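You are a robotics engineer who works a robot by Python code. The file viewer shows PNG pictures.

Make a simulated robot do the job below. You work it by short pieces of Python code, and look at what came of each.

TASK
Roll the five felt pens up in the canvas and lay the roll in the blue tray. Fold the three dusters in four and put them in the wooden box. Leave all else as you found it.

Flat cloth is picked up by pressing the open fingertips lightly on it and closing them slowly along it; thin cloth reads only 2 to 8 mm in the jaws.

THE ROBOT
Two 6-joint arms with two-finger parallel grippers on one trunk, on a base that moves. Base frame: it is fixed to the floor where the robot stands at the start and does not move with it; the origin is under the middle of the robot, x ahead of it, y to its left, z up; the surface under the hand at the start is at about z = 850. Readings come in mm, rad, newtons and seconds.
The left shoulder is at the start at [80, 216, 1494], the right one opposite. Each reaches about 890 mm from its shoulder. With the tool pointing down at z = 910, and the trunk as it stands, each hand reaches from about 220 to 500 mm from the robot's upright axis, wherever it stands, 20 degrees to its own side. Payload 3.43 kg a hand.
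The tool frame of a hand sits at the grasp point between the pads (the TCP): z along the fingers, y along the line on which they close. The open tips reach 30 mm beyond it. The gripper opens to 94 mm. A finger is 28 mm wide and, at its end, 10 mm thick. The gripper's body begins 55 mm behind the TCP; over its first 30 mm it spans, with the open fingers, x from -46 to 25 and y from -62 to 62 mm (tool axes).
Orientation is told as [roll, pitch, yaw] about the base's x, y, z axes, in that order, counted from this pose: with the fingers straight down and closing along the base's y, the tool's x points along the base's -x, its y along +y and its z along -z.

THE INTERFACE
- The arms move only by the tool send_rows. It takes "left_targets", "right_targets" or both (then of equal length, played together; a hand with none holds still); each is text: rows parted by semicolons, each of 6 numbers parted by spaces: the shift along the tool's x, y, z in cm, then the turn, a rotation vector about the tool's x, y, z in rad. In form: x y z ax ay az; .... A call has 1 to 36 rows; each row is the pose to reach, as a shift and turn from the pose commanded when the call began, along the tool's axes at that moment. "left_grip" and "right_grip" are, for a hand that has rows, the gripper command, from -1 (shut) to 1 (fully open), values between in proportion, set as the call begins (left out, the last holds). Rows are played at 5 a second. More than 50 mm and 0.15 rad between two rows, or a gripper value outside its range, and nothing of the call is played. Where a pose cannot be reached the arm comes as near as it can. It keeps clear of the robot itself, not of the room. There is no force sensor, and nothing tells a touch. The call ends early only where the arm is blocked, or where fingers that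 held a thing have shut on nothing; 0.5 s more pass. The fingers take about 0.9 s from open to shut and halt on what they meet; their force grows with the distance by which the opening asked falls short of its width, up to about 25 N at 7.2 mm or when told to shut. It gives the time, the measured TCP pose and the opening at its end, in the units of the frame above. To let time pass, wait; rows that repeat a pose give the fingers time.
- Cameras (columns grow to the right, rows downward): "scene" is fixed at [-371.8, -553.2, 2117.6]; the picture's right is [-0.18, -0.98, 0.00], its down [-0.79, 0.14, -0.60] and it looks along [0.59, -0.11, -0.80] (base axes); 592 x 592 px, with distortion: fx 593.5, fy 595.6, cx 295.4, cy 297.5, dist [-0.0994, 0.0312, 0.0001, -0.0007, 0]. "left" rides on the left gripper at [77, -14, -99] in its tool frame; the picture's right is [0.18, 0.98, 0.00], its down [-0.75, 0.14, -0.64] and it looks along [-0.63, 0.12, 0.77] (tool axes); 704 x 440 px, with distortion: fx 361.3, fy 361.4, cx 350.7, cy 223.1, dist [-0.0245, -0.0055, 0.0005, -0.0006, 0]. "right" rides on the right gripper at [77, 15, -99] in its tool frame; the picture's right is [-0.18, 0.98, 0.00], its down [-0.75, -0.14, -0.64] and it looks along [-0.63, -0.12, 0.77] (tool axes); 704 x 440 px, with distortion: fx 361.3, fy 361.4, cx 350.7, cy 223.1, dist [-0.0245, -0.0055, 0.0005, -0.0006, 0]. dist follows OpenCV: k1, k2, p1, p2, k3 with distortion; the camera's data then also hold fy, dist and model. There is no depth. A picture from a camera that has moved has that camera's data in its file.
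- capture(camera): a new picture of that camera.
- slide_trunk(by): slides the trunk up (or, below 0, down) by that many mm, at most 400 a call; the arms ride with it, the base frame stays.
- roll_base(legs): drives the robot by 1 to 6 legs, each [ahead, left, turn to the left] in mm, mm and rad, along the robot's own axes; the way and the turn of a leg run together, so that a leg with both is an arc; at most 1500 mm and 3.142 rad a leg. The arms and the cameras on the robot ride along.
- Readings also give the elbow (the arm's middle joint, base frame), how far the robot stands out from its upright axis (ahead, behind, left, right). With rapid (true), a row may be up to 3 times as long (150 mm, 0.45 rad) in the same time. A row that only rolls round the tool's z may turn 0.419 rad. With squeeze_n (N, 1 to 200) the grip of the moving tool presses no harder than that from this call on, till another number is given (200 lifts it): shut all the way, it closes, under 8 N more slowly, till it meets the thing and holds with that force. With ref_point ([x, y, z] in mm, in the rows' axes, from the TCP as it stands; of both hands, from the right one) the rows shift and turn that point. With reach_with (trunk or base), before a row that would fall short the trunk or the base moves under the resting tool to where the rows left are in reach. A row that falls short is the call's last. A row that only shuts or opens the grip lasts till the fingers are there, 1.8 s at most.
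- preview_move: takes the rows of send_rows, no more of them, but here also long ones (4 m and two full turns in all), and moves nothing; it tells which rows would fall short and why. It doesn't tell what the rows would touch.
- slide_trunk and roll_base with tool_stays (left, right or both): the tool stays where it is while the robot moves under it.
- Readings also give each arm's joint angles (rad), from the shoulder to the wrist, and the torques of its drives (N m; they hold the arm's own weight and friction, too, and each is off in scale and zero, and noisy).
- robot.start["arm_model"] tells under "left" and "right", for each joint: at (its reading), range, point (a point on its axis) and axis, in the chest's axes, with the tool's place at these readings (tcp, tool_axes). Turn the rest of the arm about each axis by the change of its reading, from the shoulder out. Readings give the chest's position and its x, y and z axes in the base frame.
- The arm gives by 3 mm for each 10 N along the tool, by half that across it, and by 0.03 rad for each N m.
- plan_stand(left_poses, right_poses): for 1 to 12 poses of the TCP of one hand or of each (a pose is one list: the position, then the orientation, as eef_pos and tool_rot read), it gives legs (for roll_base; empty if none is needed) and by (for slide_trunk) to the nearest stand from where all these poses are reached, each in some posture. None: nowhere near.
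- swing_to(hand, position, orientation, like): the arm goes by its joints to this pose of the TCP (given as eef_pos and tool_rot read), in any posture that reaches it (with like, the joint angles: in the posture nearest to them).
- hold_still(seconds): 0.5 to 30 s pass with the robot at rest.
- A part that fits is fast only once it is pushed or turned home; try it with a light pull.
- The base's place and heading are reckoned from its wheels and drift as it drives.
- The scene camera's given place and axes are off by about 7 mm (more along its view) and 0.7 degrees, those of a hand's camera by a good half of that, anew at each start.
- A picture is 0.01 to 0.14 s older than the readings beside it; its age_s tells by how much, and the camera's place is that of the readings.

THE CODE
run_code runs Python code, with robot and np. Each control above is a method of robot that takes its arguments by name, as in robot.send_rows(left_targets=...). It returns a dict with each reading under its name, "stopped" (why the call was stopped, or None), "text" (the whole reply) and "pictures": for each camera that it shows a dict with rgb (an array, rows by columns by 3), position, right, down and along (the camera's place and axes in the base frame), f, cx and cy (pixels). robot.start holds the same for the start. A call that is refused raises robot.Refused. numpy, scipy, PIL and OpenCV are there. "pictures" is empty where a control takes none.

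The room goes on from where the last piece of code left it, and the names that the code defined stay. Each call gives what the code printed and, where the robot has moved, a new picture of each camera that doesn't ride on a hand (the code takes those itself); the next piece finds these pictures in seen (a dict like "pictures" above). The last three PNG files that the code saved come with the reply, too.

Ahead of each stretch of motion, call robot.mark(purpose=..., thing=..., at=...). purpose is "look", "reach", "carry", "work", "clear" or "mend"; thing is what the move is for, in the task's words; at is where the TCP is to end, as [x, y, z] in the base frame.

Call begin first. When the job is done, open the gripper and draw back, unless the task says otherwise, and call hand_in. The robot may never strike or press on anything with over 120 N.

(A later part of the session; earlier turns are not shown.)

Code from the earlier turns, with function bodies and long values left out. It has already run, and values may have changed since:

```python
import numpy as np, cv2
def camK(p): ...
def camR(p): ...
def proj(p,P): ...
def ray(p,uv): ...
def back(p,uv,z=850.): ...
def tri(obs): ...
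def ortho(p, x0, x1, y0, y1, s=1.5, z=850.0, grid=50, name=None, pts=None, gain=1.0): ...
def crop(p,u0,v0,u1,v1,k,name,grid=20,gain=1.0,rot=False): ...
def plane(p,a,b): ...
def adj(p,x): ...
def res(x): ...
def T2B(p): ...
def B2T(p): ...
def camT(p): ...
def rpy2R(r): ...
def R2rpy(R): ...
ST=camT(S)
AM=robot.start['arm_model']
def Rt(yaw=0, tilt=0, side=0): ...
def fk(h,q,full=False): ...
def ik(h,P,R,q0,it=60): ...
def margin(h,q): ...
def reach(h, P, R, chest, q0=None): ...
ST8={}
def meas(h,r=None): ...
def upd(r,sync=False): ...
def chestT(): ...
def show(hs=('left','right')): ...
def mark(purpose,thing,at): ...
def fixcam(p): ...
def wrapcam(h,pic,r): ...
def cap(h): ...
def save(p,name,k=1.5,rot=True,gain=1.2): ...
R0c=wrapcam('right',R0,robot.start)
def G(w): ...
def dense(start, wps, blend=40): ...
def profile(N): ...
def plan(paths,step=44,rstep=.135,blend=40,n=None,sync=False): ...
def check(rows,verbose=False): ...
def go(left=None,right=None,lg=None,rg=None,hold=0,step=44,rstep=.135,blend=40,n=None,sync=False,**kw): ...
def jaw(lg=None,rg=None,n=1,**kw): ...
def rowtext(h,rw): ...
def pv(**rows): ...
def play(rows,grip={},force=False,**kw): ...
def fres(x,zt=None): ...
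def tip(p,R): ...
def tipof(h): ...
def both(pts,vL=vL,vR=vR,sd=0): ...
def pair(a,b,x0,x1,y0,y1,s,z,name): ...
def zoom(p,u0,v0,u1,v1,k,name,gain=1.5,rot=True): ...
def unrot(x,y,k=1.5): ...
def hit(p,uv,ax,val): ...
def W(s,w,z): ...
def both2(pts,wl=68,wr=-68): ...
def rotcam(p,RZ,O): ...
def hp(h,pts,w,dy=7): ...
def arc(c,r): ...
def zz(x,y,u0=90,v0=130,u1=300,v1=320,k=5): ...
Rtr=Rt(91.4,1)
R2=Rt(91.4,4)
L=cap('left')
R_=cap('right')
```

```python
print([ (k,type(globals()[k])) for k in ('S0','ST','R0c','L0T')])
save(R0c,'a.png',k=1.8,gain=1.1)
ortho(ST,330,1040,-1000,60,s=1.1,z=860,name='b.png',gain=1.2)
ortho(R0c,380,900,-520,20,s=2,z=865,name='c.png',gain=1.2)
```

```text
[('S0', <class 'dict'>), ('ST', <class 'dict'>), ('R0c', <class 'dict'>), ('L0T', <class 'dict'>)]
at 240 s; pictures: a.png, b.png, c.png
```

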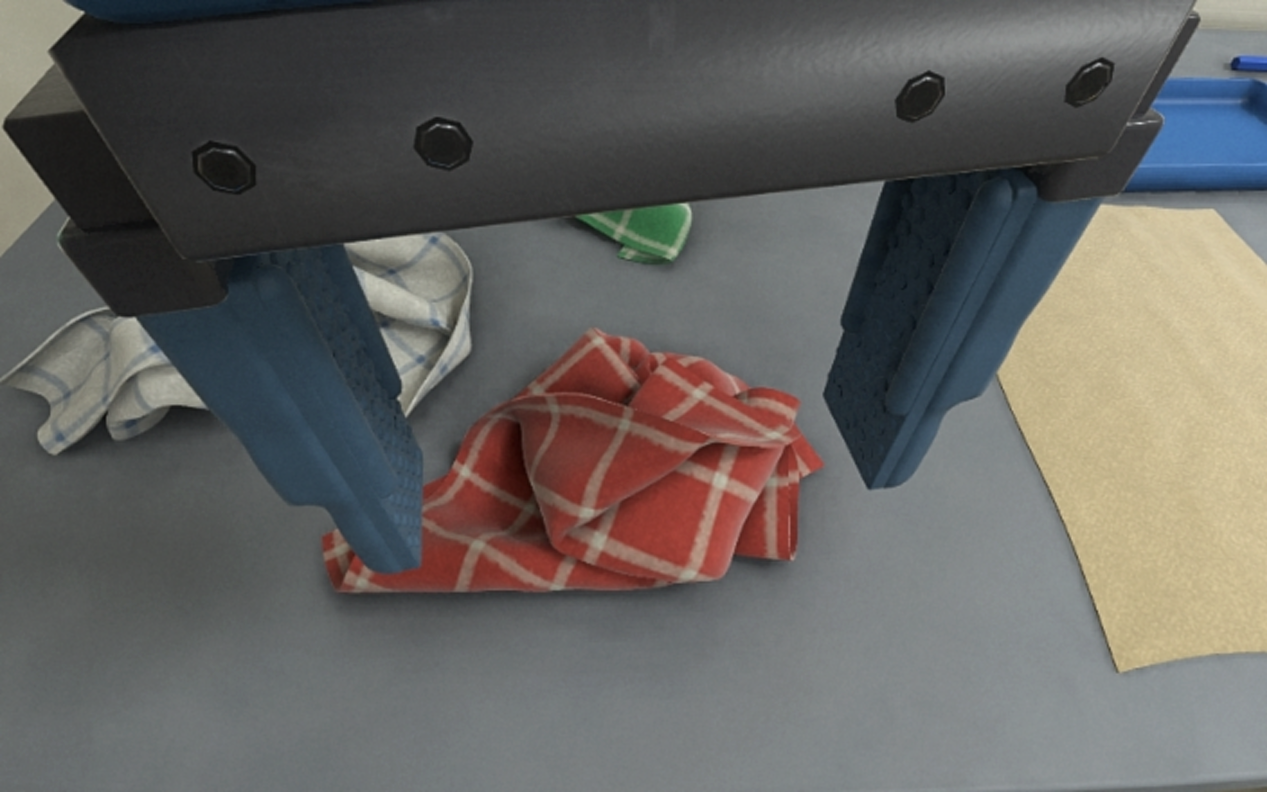

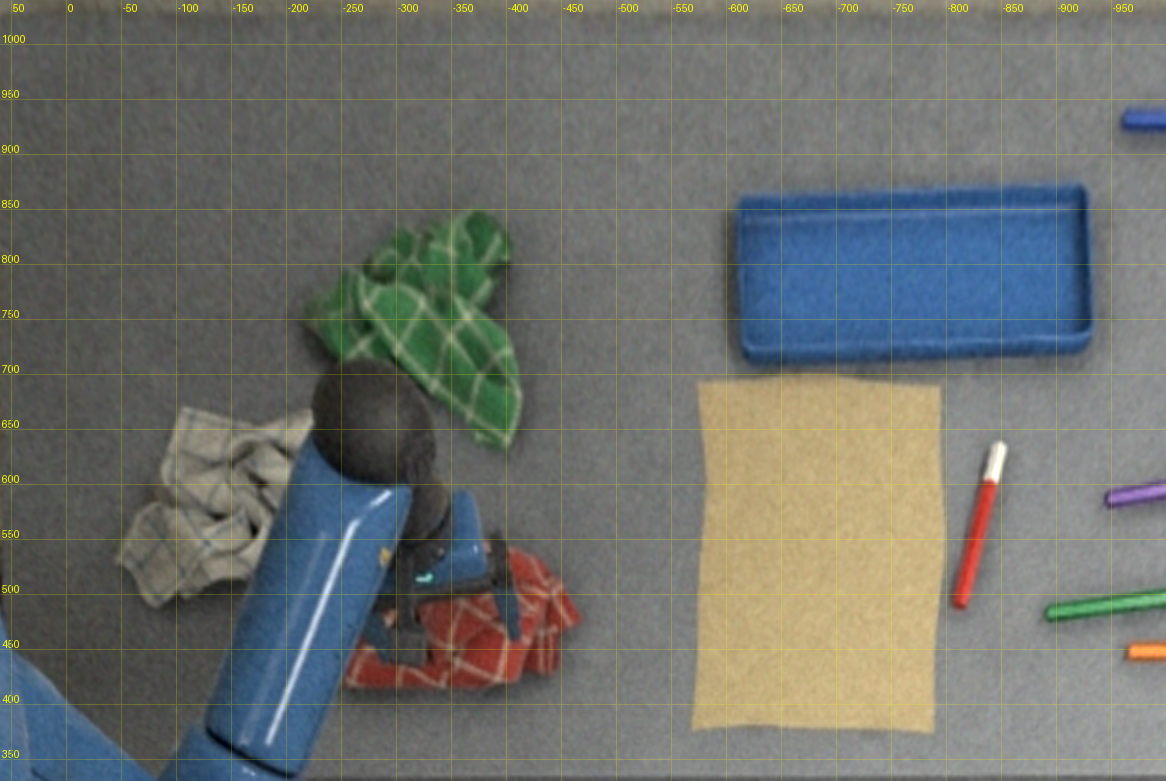

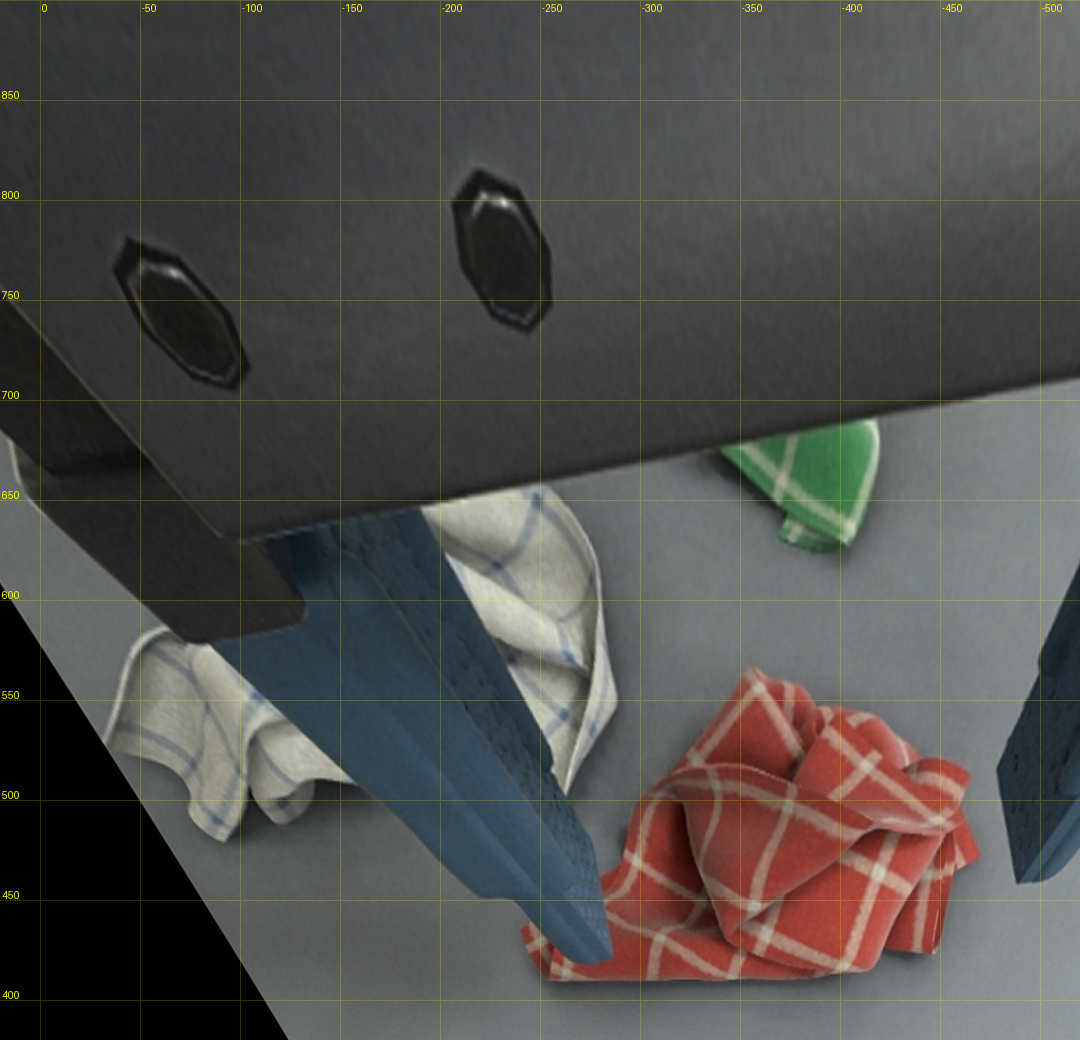

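```python
print(AM['left']['range'])
for u0 in (172,120,80):
  ch=np.array([u0,-733,1493.4]);print('u0',u0)
  for (u,z,t) in [(375,880,0),(375,880,-20),(400,880,20),(450,950,0),(520,1030,0),(520,1030,20),(550,1100,30),(600,1180,45),(650,1180,45),(650,1180,60),(500,1180,60),(500,1300,80),(680,880,0),(680,880,20)]:
    out=[]
    for yaw in (-90,-45,0):
        q,e,m,el=reach('left',[u,-733+140,z],Rt(yaw,t),ch);out.append((e,m))
    print((u,z,t),out,el)
```

```text
[[-1.8675, 1.8675], [-1.15192, 2.16421], [0.0, 0.0], [0.03491, 2.56563], [-2.86234, 2.86234], [-2.00713, 2.00713], [-3.00197, 3.00197]]
u0 172
(375, 880, 0) [(0.0, 0.57), (0.0, 0.57), (0.0, 0.57)] [ 112. -431. 1168.]
(375, 880, -20) [(0.0, 0.22), (0.0, 0.22), (0.0, 0.22)] [ 155. -479. 1144.]
(400, 880, 20) [(0.0, 0.5), (0.0, 0.5), (0.0, 0.5)] [ 115. -384. 1183.]
(450, 950, 0) [(0.0, 0.29), (0.0, 0.29), (0.0, 0.29)] [ 151. -479. 1145.]
(520, 1030, 0) [(4.0, 0.0), (4.0, 0.0), (4.0, 0.0)] [ 229. -511. 1130.]
(520, 1030, 20) [(0.0, 0.25), (0.0, 0.25), (0.0, 0.25)] [ 161. -482. 1143.]
(550, 1100, 30) [(0.0, 0.11), (0.0, 0.11), (0.0, 0.11)] [ 179. -489. 1138.]
(600, 1180, 45) [(0.0, 0.02), (0.0, 0.02), (0.0, 0.02)] [ 217. -504. 1131.]
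(650, 1180, 45) [(0.0, 0.15), (0.0, 0.15), (0.0, 0.15)] [ 263. -520. 1129.]
(650, 1180, 60) [(0.0, 0.15), (0.0, 0.15), (0.0, 0.15)] [ 205. -501. 1133.]
(500, 1180, 60) [(50.8, 0.0), (50.9, 0.0), (50.9, 0.0)] [ 111. -367. 1193.]
(500, 1300, 80) [(134.5, 0.0), (134.6, 0.0), (134.7, 0.0)] [ 137. -329. 1204.]
(680, 880, 0) [(0.0, 0.53), (0.0, 0.53), (0.0, 0.53)] [ 372. -538. 1150.]
(680, 880, 20) [(0.0, 0.85), (0.0, 0.85), (0.0, 0.85)] [ 303. -528. 1133.]
u0 120
(375, 880, 0) [(0.0, 0.53), (0.0, 0.53), (0.0, 0.53)] [  88. -469. 1150.]
(375, 880, -20) [(0.0, 0.18), (0.0, 0.18), (0.0, 0.18)] [ 145. -500. 1134.]
(400, 880, 20) [(0.0, 0.61), (0.0, 0.61), (0.0, 0.61)] [  65. -439. 1164.]
(450, 950, 0) [(0.0, 0.25), (0.0, 0.25), (0.0, 0.25)] [ 145. -501. 1134.]
(520, 1030, 0) [(3.8, 0.0), (3.8, 0.0), (3.8, 0.0)] [ 226. -523. 1130.]
(520, 1030, 20) [(0.0, 0.37), (0.0, 0.37), (0.0, 0.37)] [ 156. -504. 1132.]
(550, 1100, 30) [(0.0, 0.23), (0.0, 0.23), (0.0, 0.23)] [ 176. -510. 1130.]
(600, 1180, 45) [(0.0, 0.16), (0.0, 0.16), (0.0, 0.16)] [ 212. -521. 1130.]
(650, 1180, 45) [(0.0, 0.3), (0.0, 0.3), (0.0, 0.3)] [ 256. -531. 1134.]
(650, 1180, 60) [(0.0, 0.28), (0.0, 0.28), (0.0, 0.28)] [ 202. -518. 1129.]
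(500, 1180, 60) [(19.0, 0.0), (19.1, 0.0), (19.1, 0.0)] [  70. -437. 1163.]
(500, 1300, 80) [(113.1, 0.0), (113.1, 0.0), (113.2, 0.0)] [  73. -420. 1166.]
(680, 880, 0) [(0.0, 0.61), (0.0, 0.61), (0.0, 0.61)] [ 377. -545. 1177.]
(680, 880, 20) [(0.0, 0.89), (0.0, 0.89), (0.0, 0.89)] [ 304. -536. 1145.]
u0 80
(375, 880, 0) [(0.0, 0.49), (0.0, 0.49), (0.0, 0.49)] [  78. -488. 1140.]
(375, 880, -20) [(0.0, 0.16), (0.0, 0.16), (0.0, 0.16)] [ 141. -512. 1130.]
(400, 880, 20) [(0.0, 0.68), (0.0, 0.68), (0.0, 0.68)] [  47. -467. 1151.]
(450, 950, 0) [(0.0, 0.24), (0.0, 0.24), (0.0, 0.24)] [ 142. -512. 1130.]
(520, 1030, 0) [(0.0, 0.0), (0.0, 0.0), (0.0, 0.0)] [ 223. -530. 1135.]
(520, 1030, 20) [(0.0, 0.36), (0.0, 0.36), (0.0, 0.36)] [ 154. -516. 1129.]
(550, 1100, 30) [(0.0, 0.33), (0.0, 0.33), (0.0, 0.33)] [ 173. -521. 1130.]
(600, 1180, 45) [(0.0, 0.27), (0.0, 0.27), (0.0, 0.27)] [ 208. -530. 1133.]
(650, 1180, 45) [(0.0, 0.42), (0.0, 0.42), (0.0, 0.42)] [ 250. -537. 1141.]
(650, 1180, 60) [(0.0, 0.4), (0.0, 0.4), (0.0, 0.4)] [ 199. -527. 1131.]
(500, 1180, 60) [(0.0, 0.03), (0.0, 0.03), (0.0, 0.03)] [  60. -471. 1146.]
(500, 1300, 80) [(75.0, 0.0), (75.0, 0.0), (75.1, 0.0)] [  68. -467. 1145.]
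(680, 880, 0) [(0.0, 0.65), (0.0, 0.65), (0.0, 0.65)] [ 390. -551. 1214.]
(680, 880, 20) [(0.0, 0.95), (0.0, 0.95), (0.0, 0.94)] [ 307. -542. 1161.]
at 240 s; pictures: none, as the robot has not moved
```

```python
mark('reach','red duster',(470,-380,1010))
r=robot.roll_base(legs=[[-70,0,0]]);upd(r,True);show()
RL=Rt(10,-4,0)
paths=dict(left=[((560,-450,1005),Rt(-40,4,-8)),((470,-370,1005),RL)],right=[((560,-770,985),Rt(88,5,8)),((500,-690,985),Rt(88,5,15))])
rows=plan(paths);print(check(rows,True));print(pv(**rows))
```

```text
left at [ 654.4 -545.8  973.9] err [0. 0. 0.] [0. 0. 0.] w 69.5 q [ 0.1   0.3   0.    1.39  0.39 -1.64 -1.64]
right at [ 690.5 -800.1  978.3] err [0. 0. 0.] [0. 0. 0.] w 64.0 q [-0.3   0.44  0.    1.24 -0.04 -1.55 -1.3 ]
t 241.1 stopped None chest [  94.4 -734.1 1493.5]
left 15 rows; margin 0.01 jump 0.12 end [ 0.44 -0.01  0.    1.94 -0.04 -2.   -0.29]
right 15 rows; margin 0.31 jump 0.07 end [-0.59  0.04  0.    1.79  0.17 -1.62 -0.91]
True
every row is in reach
at 241 s; pictures: scene
```

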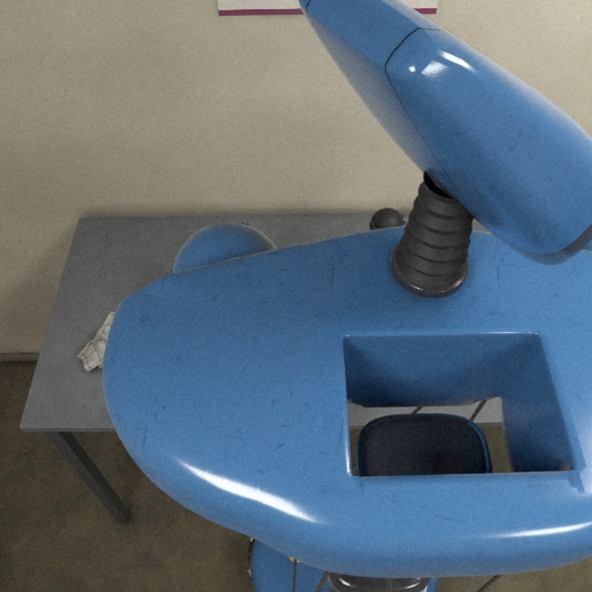

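```python
RL=Rt(5,0,0)
go(left=[((550,-450,1005),Rt(-42,4,-8)),((445,-365,1005),RL)],right=[((560,-760,985),Rt(88,5,4)),((500,-660,985),Rt(88,3,8))],rg=40,lg=90)
show()
L=cap('left');R_=cap('right');save(L,'l.png',k=2,gain=1.1);save(R_,'r.png',k=2)
```

```text
left at [ 449.8 -365.1 1002.6] err [ 4.8 -0.1 -2.4] [0.004 0.004 0.002] w 89.7 q [ 0.51 -0.1   0.    2.04 -0.   -1.94 -0.43]
right at [ 504.  -659.5  982.4] err [ 4.   0.5 -2.6] [-0.001  0.006 -0.004] w 41.2 q [-0.69  0.15  0.    1.68  0.08 -1.7  -0.82]
t 244.3 stopped None chest [ 101.8 -733.8 1493.5]
at 244 s; pictures: scene, l.png, r.png
```

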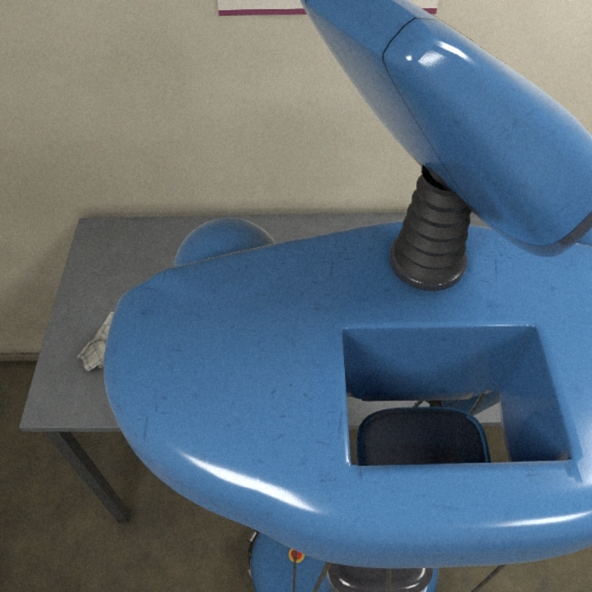

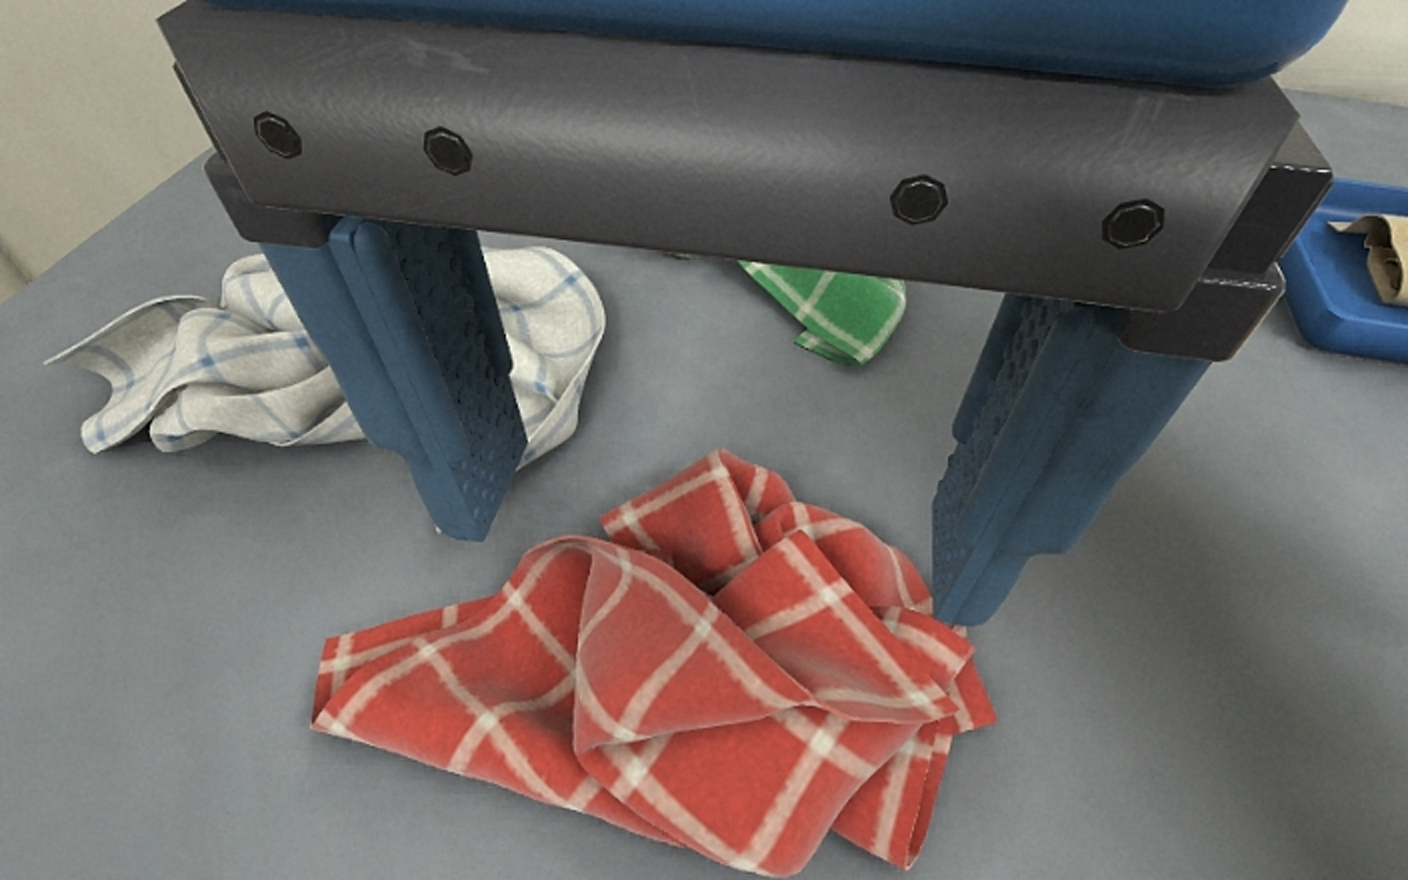

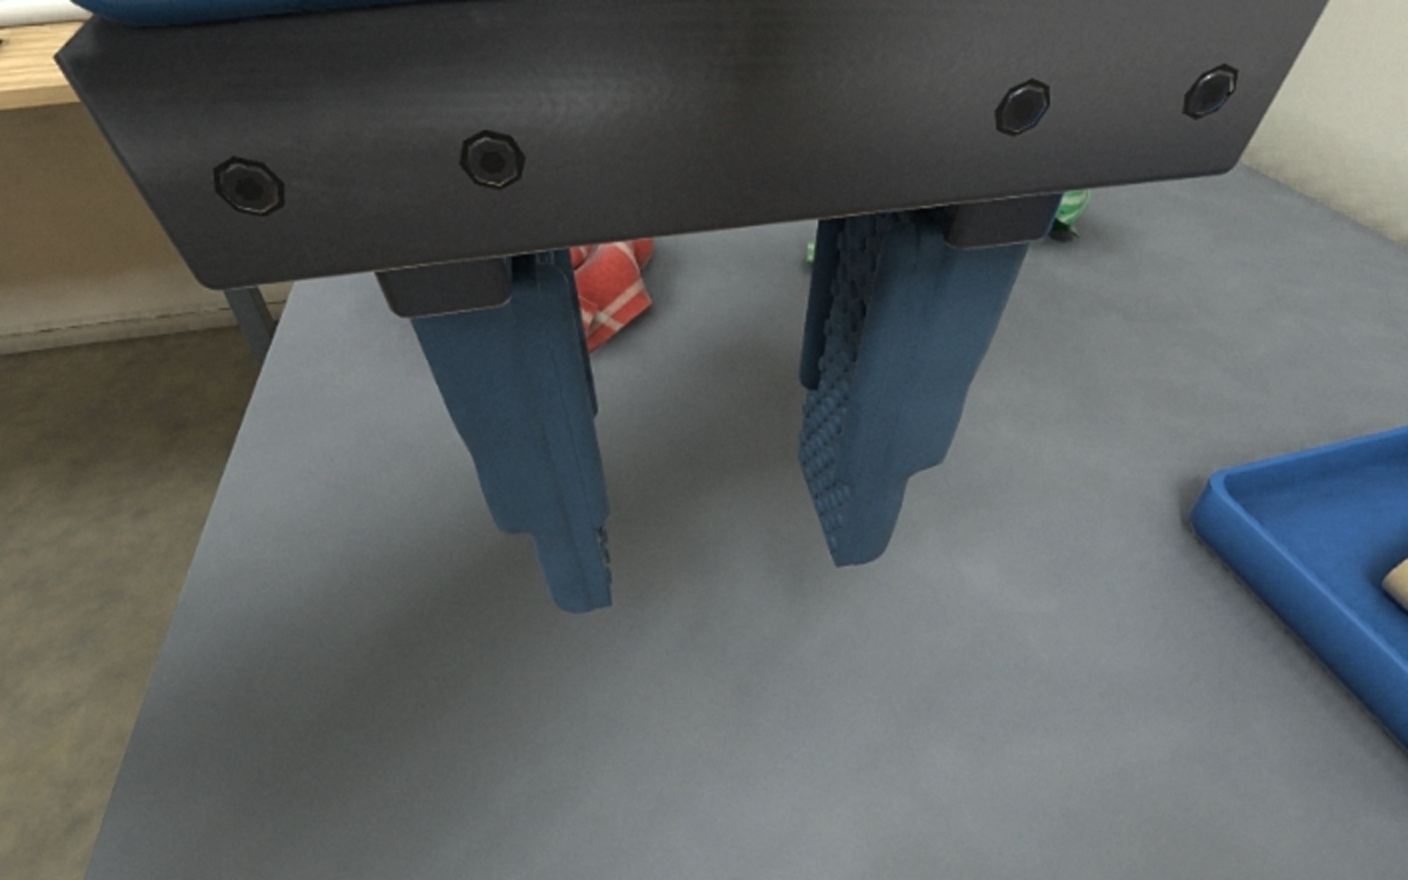

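```python
upd(ST8,True)
La=L
ortho(L,390,600,-500,-220,s=4.5,z=862,grid=20,name='a.png',gain=1.2)
ortho(R0c,390,600,-500,-220,s=4.5,z=862,grid=20,name='b.png',gain=1.2)
zoom(L,190,0,560,230,4,'c.png',gain=1.1)
```

```text
at 244 s; pictures: a.png, b.png, c.png
```

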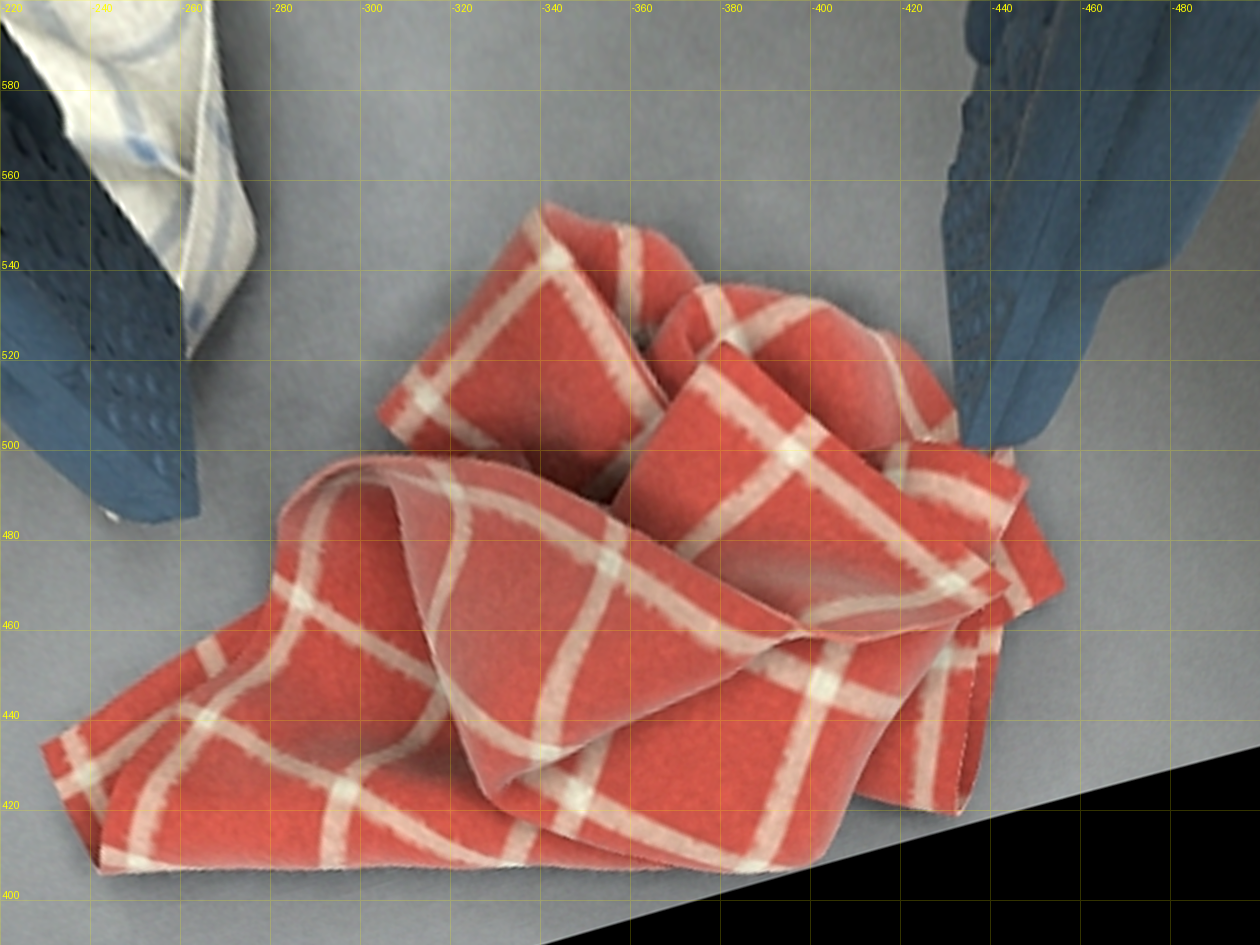

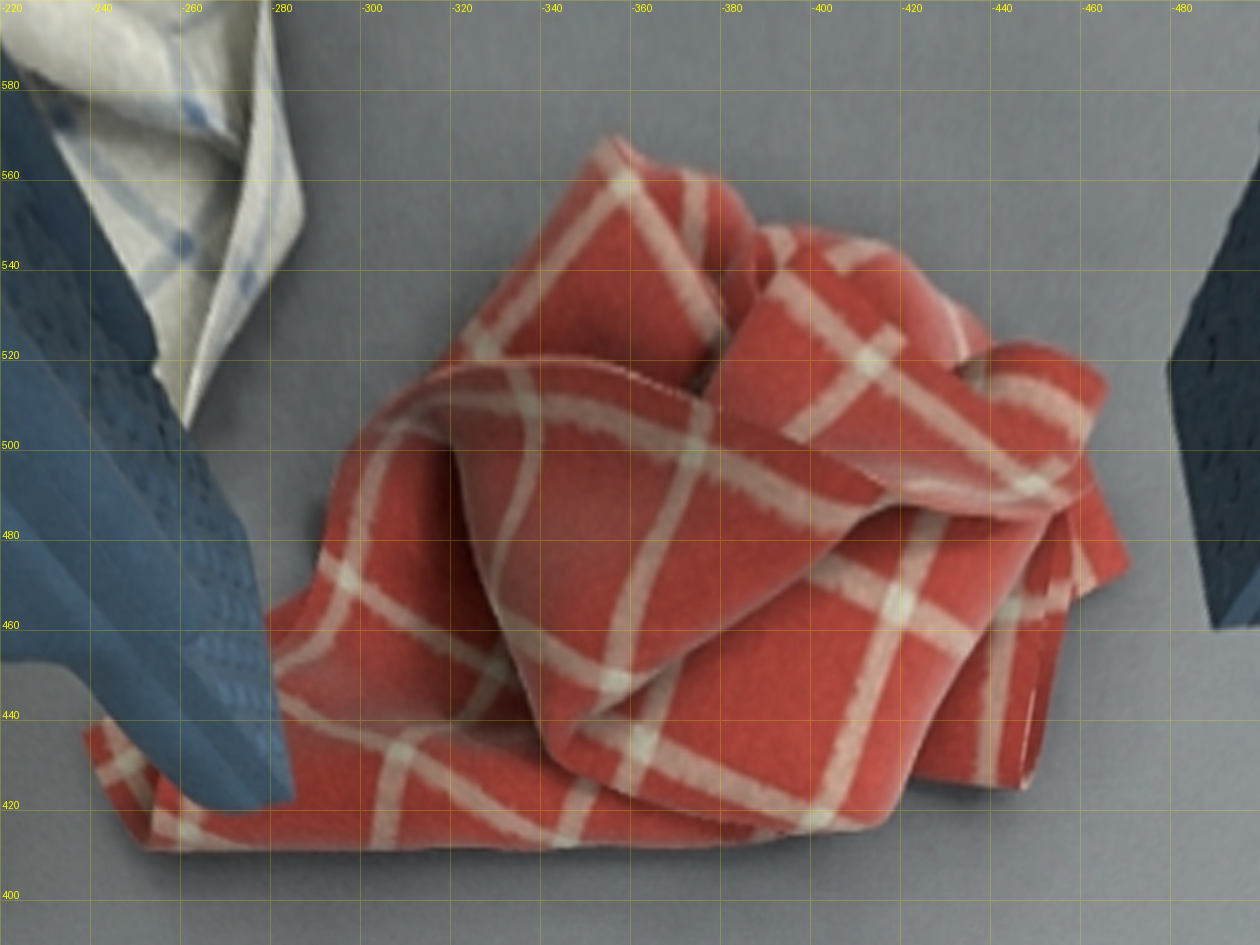

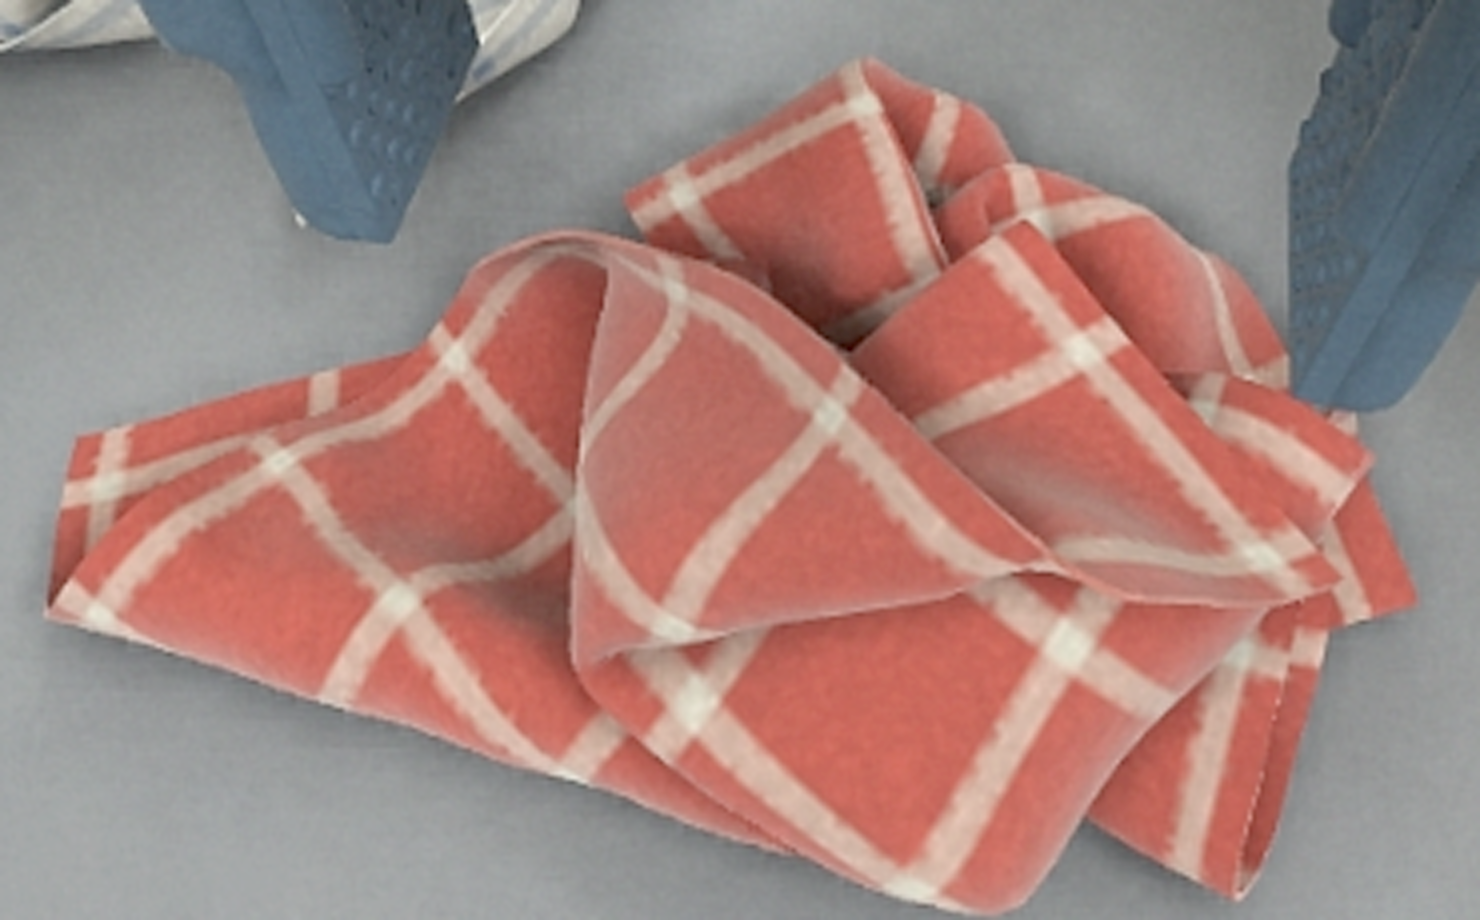

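```python
mark('reach','red duster',(465,-450,905))
paths=dict(left=[((432,-225,975),Rt(-80,0,0))],right=[((468,-535,955),Rt(90,0,20))])
rows=plan(paths);print(check(rows,True));print(pv(**rows))
play(rows,{'left':50,'right':60})
show()
L=cap('left');R_=cap('right');save(L,'l.png',k=2,gain=1.1);save(R_,'r.png',k=2)
```

```text
left 13 rows; margin 0.08 jump 0.16 end [ 0.86  0.09  0.    1.74 -0.   -1.82 -2.26]
right 13 rows; margin 0.32 jump 0.03 end [-0.87  0.26  0.    1.42  0.22 -1.4  -0.7 ]
True
every row is in reach
left at [ 432.6 -224.4  975.1] err [0.6 0.6 0.1] [-0.007  0.002  0.   ] w 49.4 q [ 0.86  0.1   0.    1.73  0.   -1.83 -2.26]
right at [ 468.6 -535.6  955.5] err [ 0.6 -0.6  0.5] [-0.002 -0.004  0.001] w 60.2 q [-0.87  0.26  0.    1.42  0.22 -1.41 -0.7 ]
t 247.4 stopped None chest [ 101.7 -733.9 1493.5]
at 247 s; pictures: scene, l.png, r.png
```

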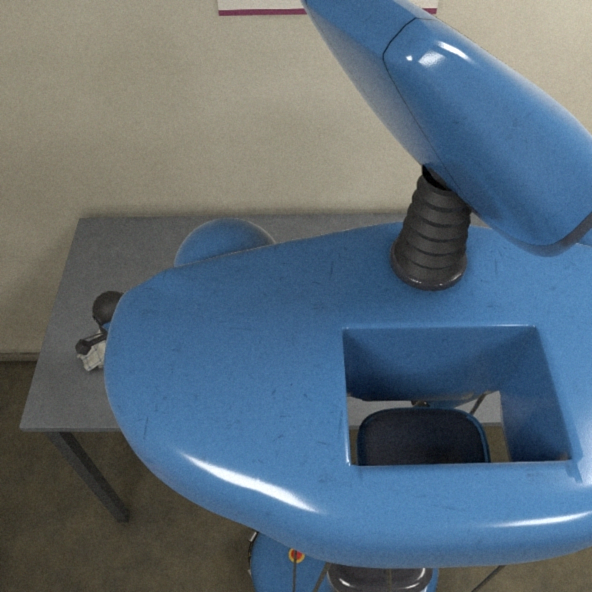

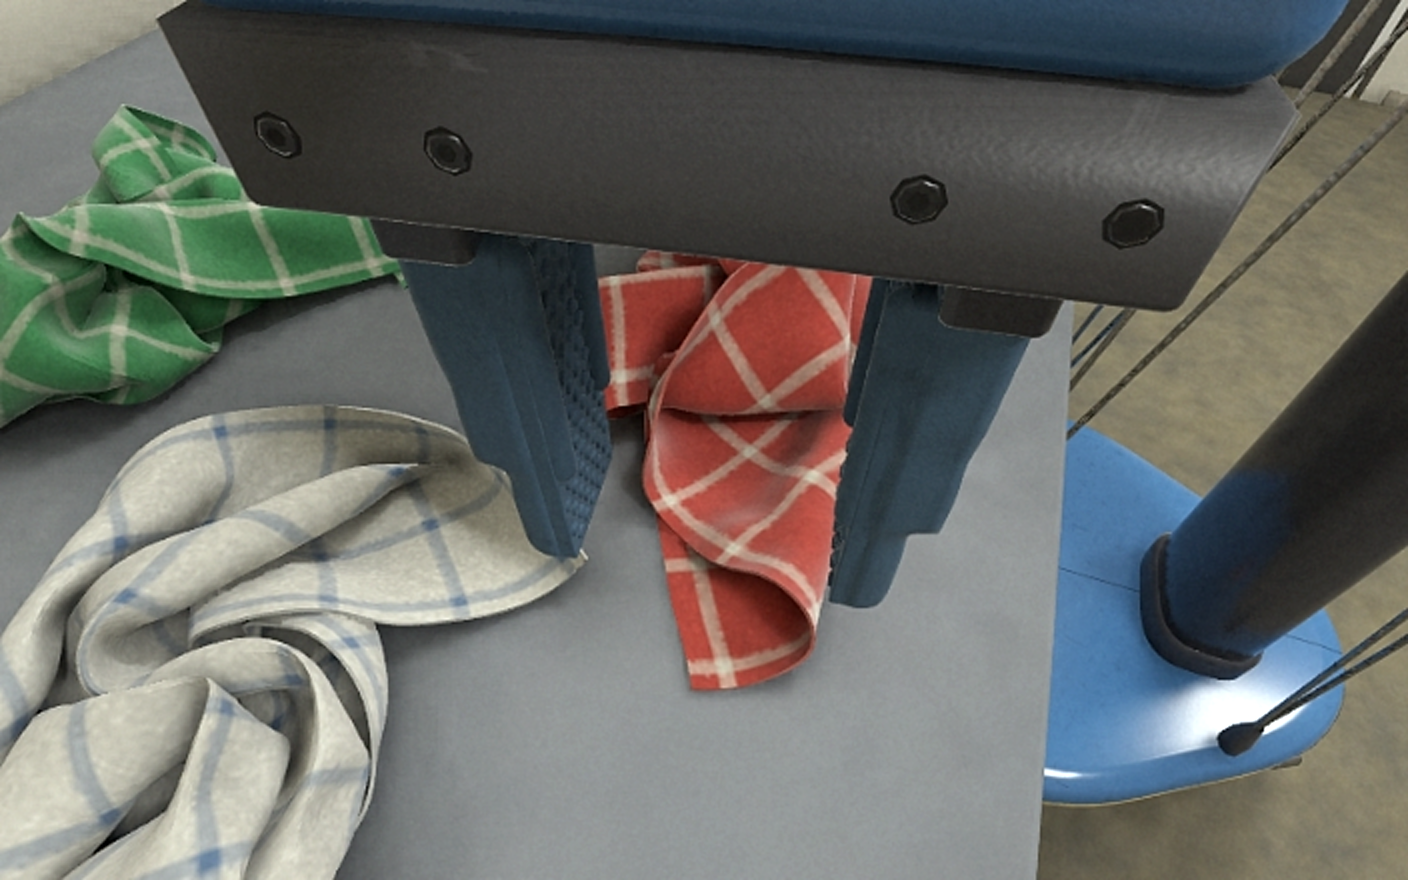

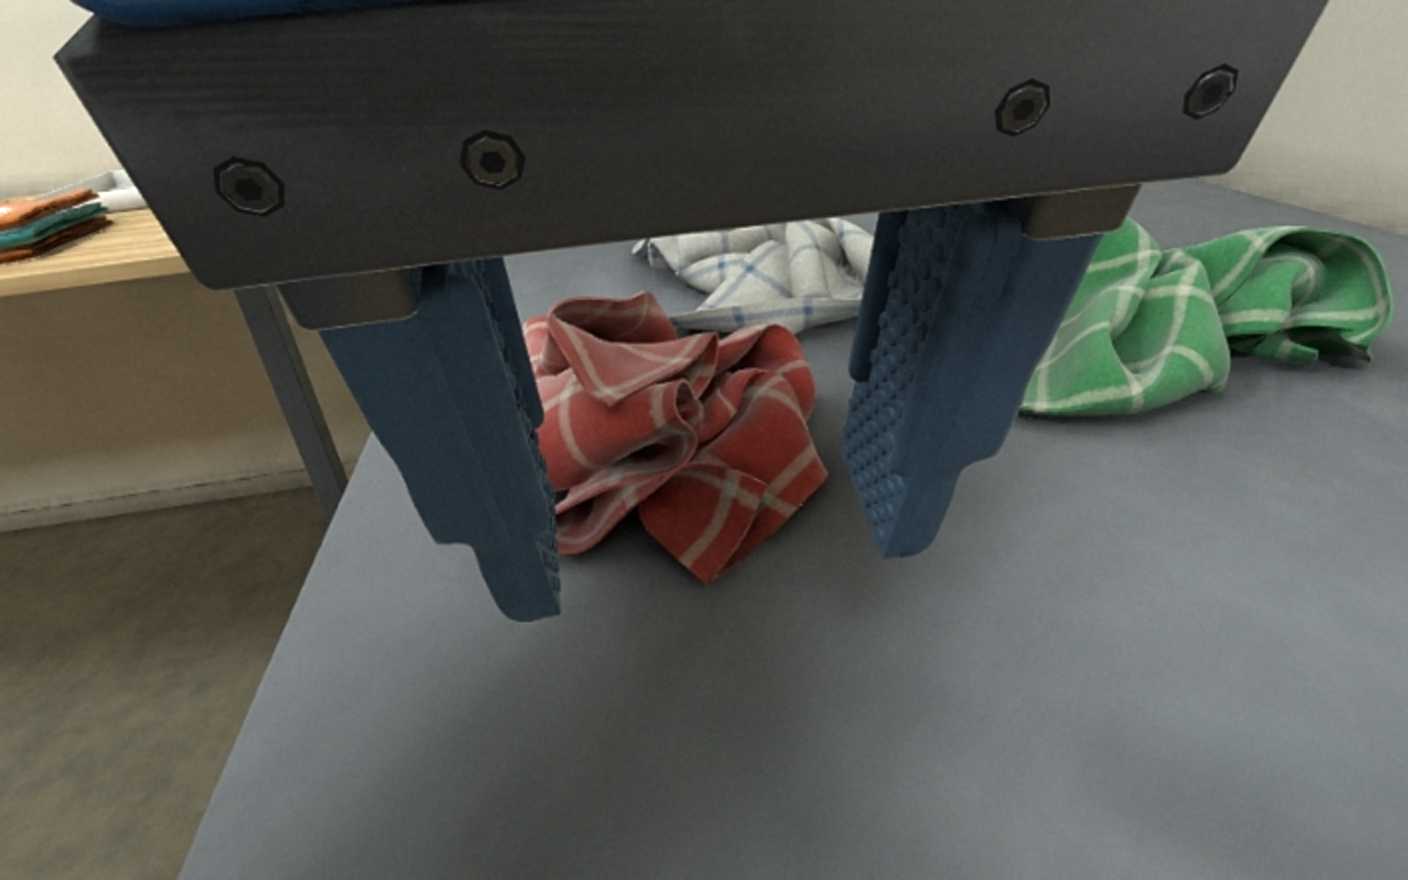

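```python
Lb,Rb=L,R_
def px(x,y,k=2): return (704-(x+.5)/k-.5, 440-(y+.5)/k-.5)
def zp(box,k):
    u0,v0,u1,v1=box
    return lambda x,y:(u1-(x+.5)/k-.5, v1-(y+.5)/k-.5)
def T(*obs):
    X,res=tri(obs);return X.round(1),np.round(res,1)
print('C3',T((La,px(958,712)),(Rb,px(610,406))))
print('C3 cross',T((La,px(922,698)),(Rb,px(612,392))))
print('fold far',T((La,px(802,531)),(Rb,px(717,334))))
print('flip',T((La,px(812,704)),(Rb,px(552,316))))
print('low right',T((La,px(996,722)),(Rb,px(708,584))))
print('C1',T((La,px(327,638)),(Lb,px(691,688))))
print('C1 fold',T((La,px(313,727)),(Lb,px(815,640))))
print('top cross',T((La,px(425,650)),(Lb,px(733,551))))
zoom(Rb,280,130,450,310,6,'a.png',gain=1.5)
ortho(Lb,380,520,-330,-180,s=6,z=852,grid=10,name='b.png',gain=1.2)
```

```text
C3 (array([ 451. , -433.2,  907.8]), array([0.7, 0.7]))
C3 cross (array([ 452.2, -423.6,  907.8]), array([0.7, 0.7]))
fold far (array([ 495.9, -382.4,  906.4]), array([0.5, 0.5]))
flip (array([ 435.4, -394.6,  926.1]), array([0.3, 0.3]))
low right (array([ 475. , -459.9,  850.3]), array([0.8, 0.8]))
C1 (array([ 436.9, -222.4,  851.6]), array([0.3, 0.3]))
C1 fold (array([ 405.2, -244.9,  865.5]), array([0.6, 0.6]))
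top cross (array([ 439. , -266.1,  864.4]), array([0.5, 0.5]))
at 247 s; pictures: a.png, b.png
```

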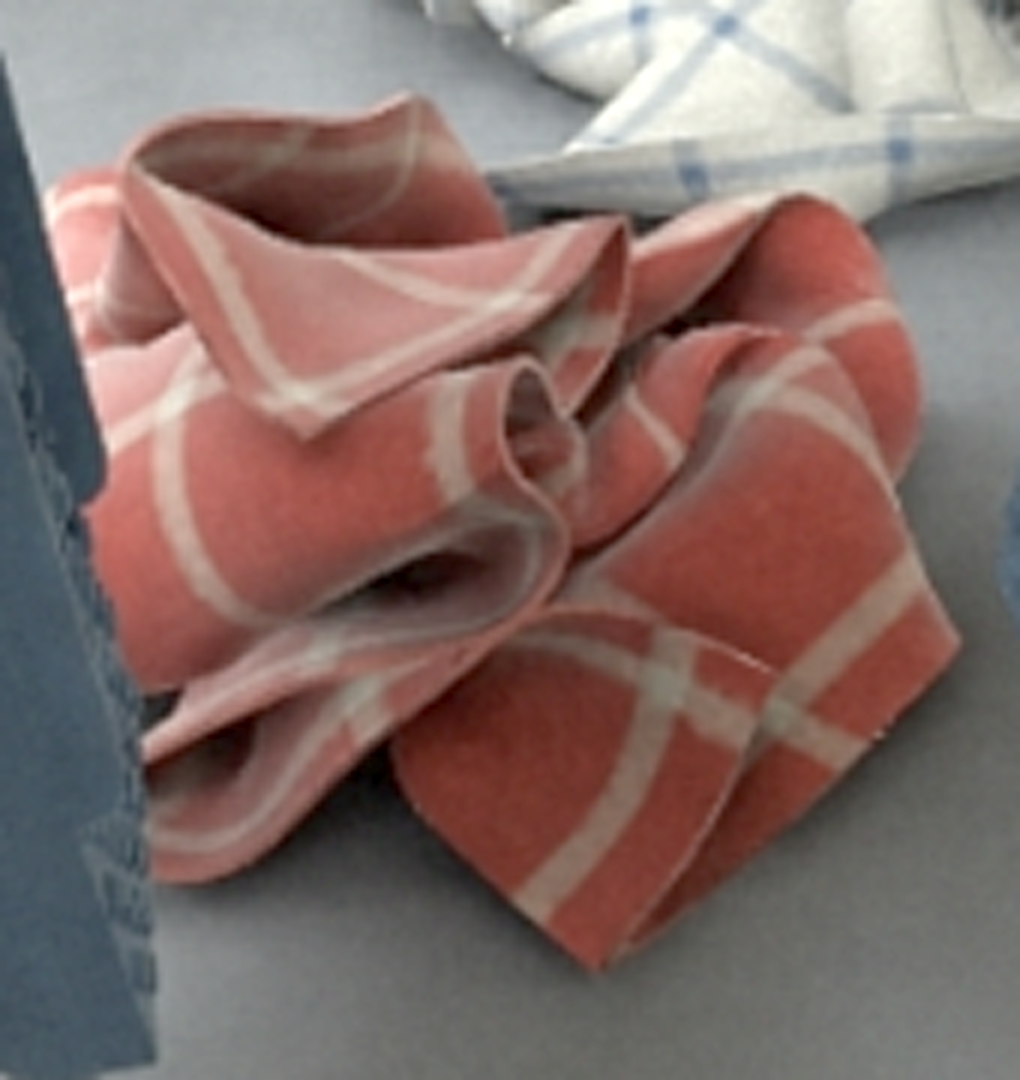

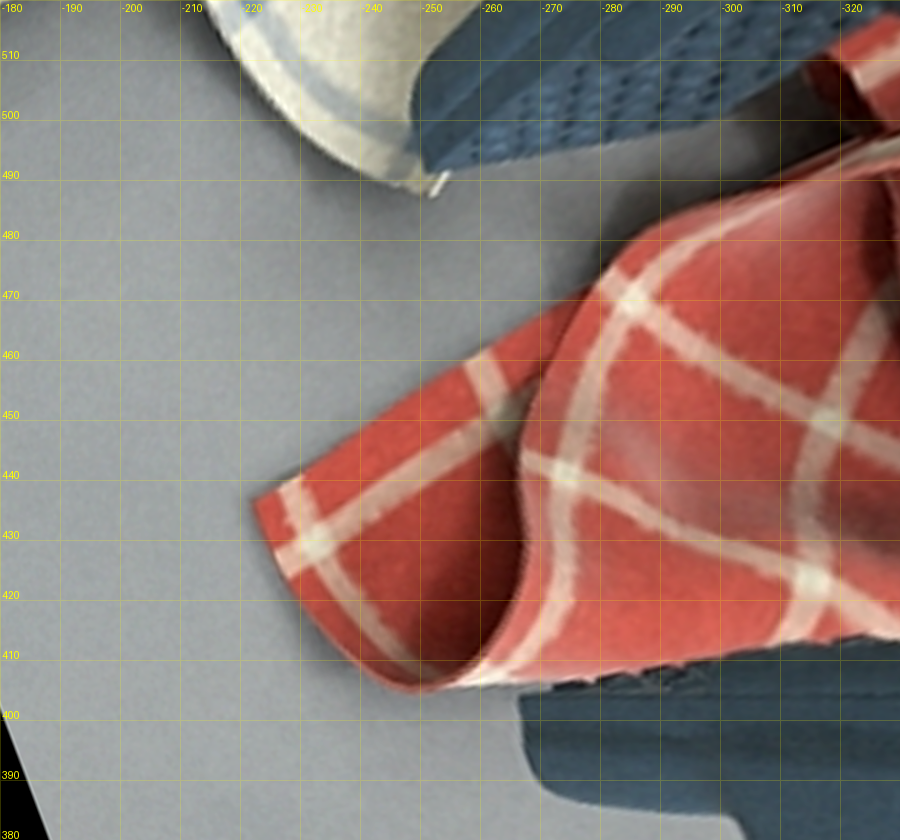

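```python
def nz(v): v=np.array(v,float);return v/np.linalg.norm(v)
def Rzy(z,y):
    z=nz(z);y=nz(np.array(y,float)-np.dot(y,z)*z);return np.c_[np.cross(y,z),y,z]
C3=np.array([451.,-433.2,907.8])
zt=nz([0.17,0.87,-0.46]);Rc=Rzy(zt,[-0.6,-0.2,-0.75]);print('cam side',Rc[:,0].round(2),'y',Rc[:,1].round(2))
nc=-Rc[:,1]
F=C3+21*zt+9*nc
ap=np.array([0.18,0.98,0])
print(tip(F,Rc)[0],reach('right',tip(F,Rc)[0],Rc,chestT()[0],ST8['right_joint angles']))
mark('reach','red duster',tip(F,Rc)[0])
rows=plan(dict(right=[tip(F-45*ap,Rc)]));print(check(rows,True),pv(**rows))
play(rows,{'right':28})
show(['right'])
R_=cap('right');save(R_,'r.png',k=2,gain=1.4)
```

```text
cam side [ 0.76 -0.41 -0.5 ] y [-0.63 -0.27 -0.73]
[ 455.09405241 -438.6473985   918.55009695] (array([-0.95,  0.23,  0.  ,  1.01,  1.12, -0.42, -2.27]), 0.0, 0.73, array([ 252., -852., 1150.]))
right 10 rows; margin 0.66 jump 0.27 end [-0.89  0.1   0.    1.19  1.07 -0.49 -2.23]
True every row is in reach
right at [ 447.3 -483.3  918.7] err [ 0.4 -0.6  0.1] [ 0.001 -0.001  0.003] w 28.7 q [-0.89  0.1   0.    1.19  1.08 -0.49 -2.24]
t 249.9 stopped None chest [ 101.7 -733.8 1493.5]
at 250 s; pictures: scene, r.png
```

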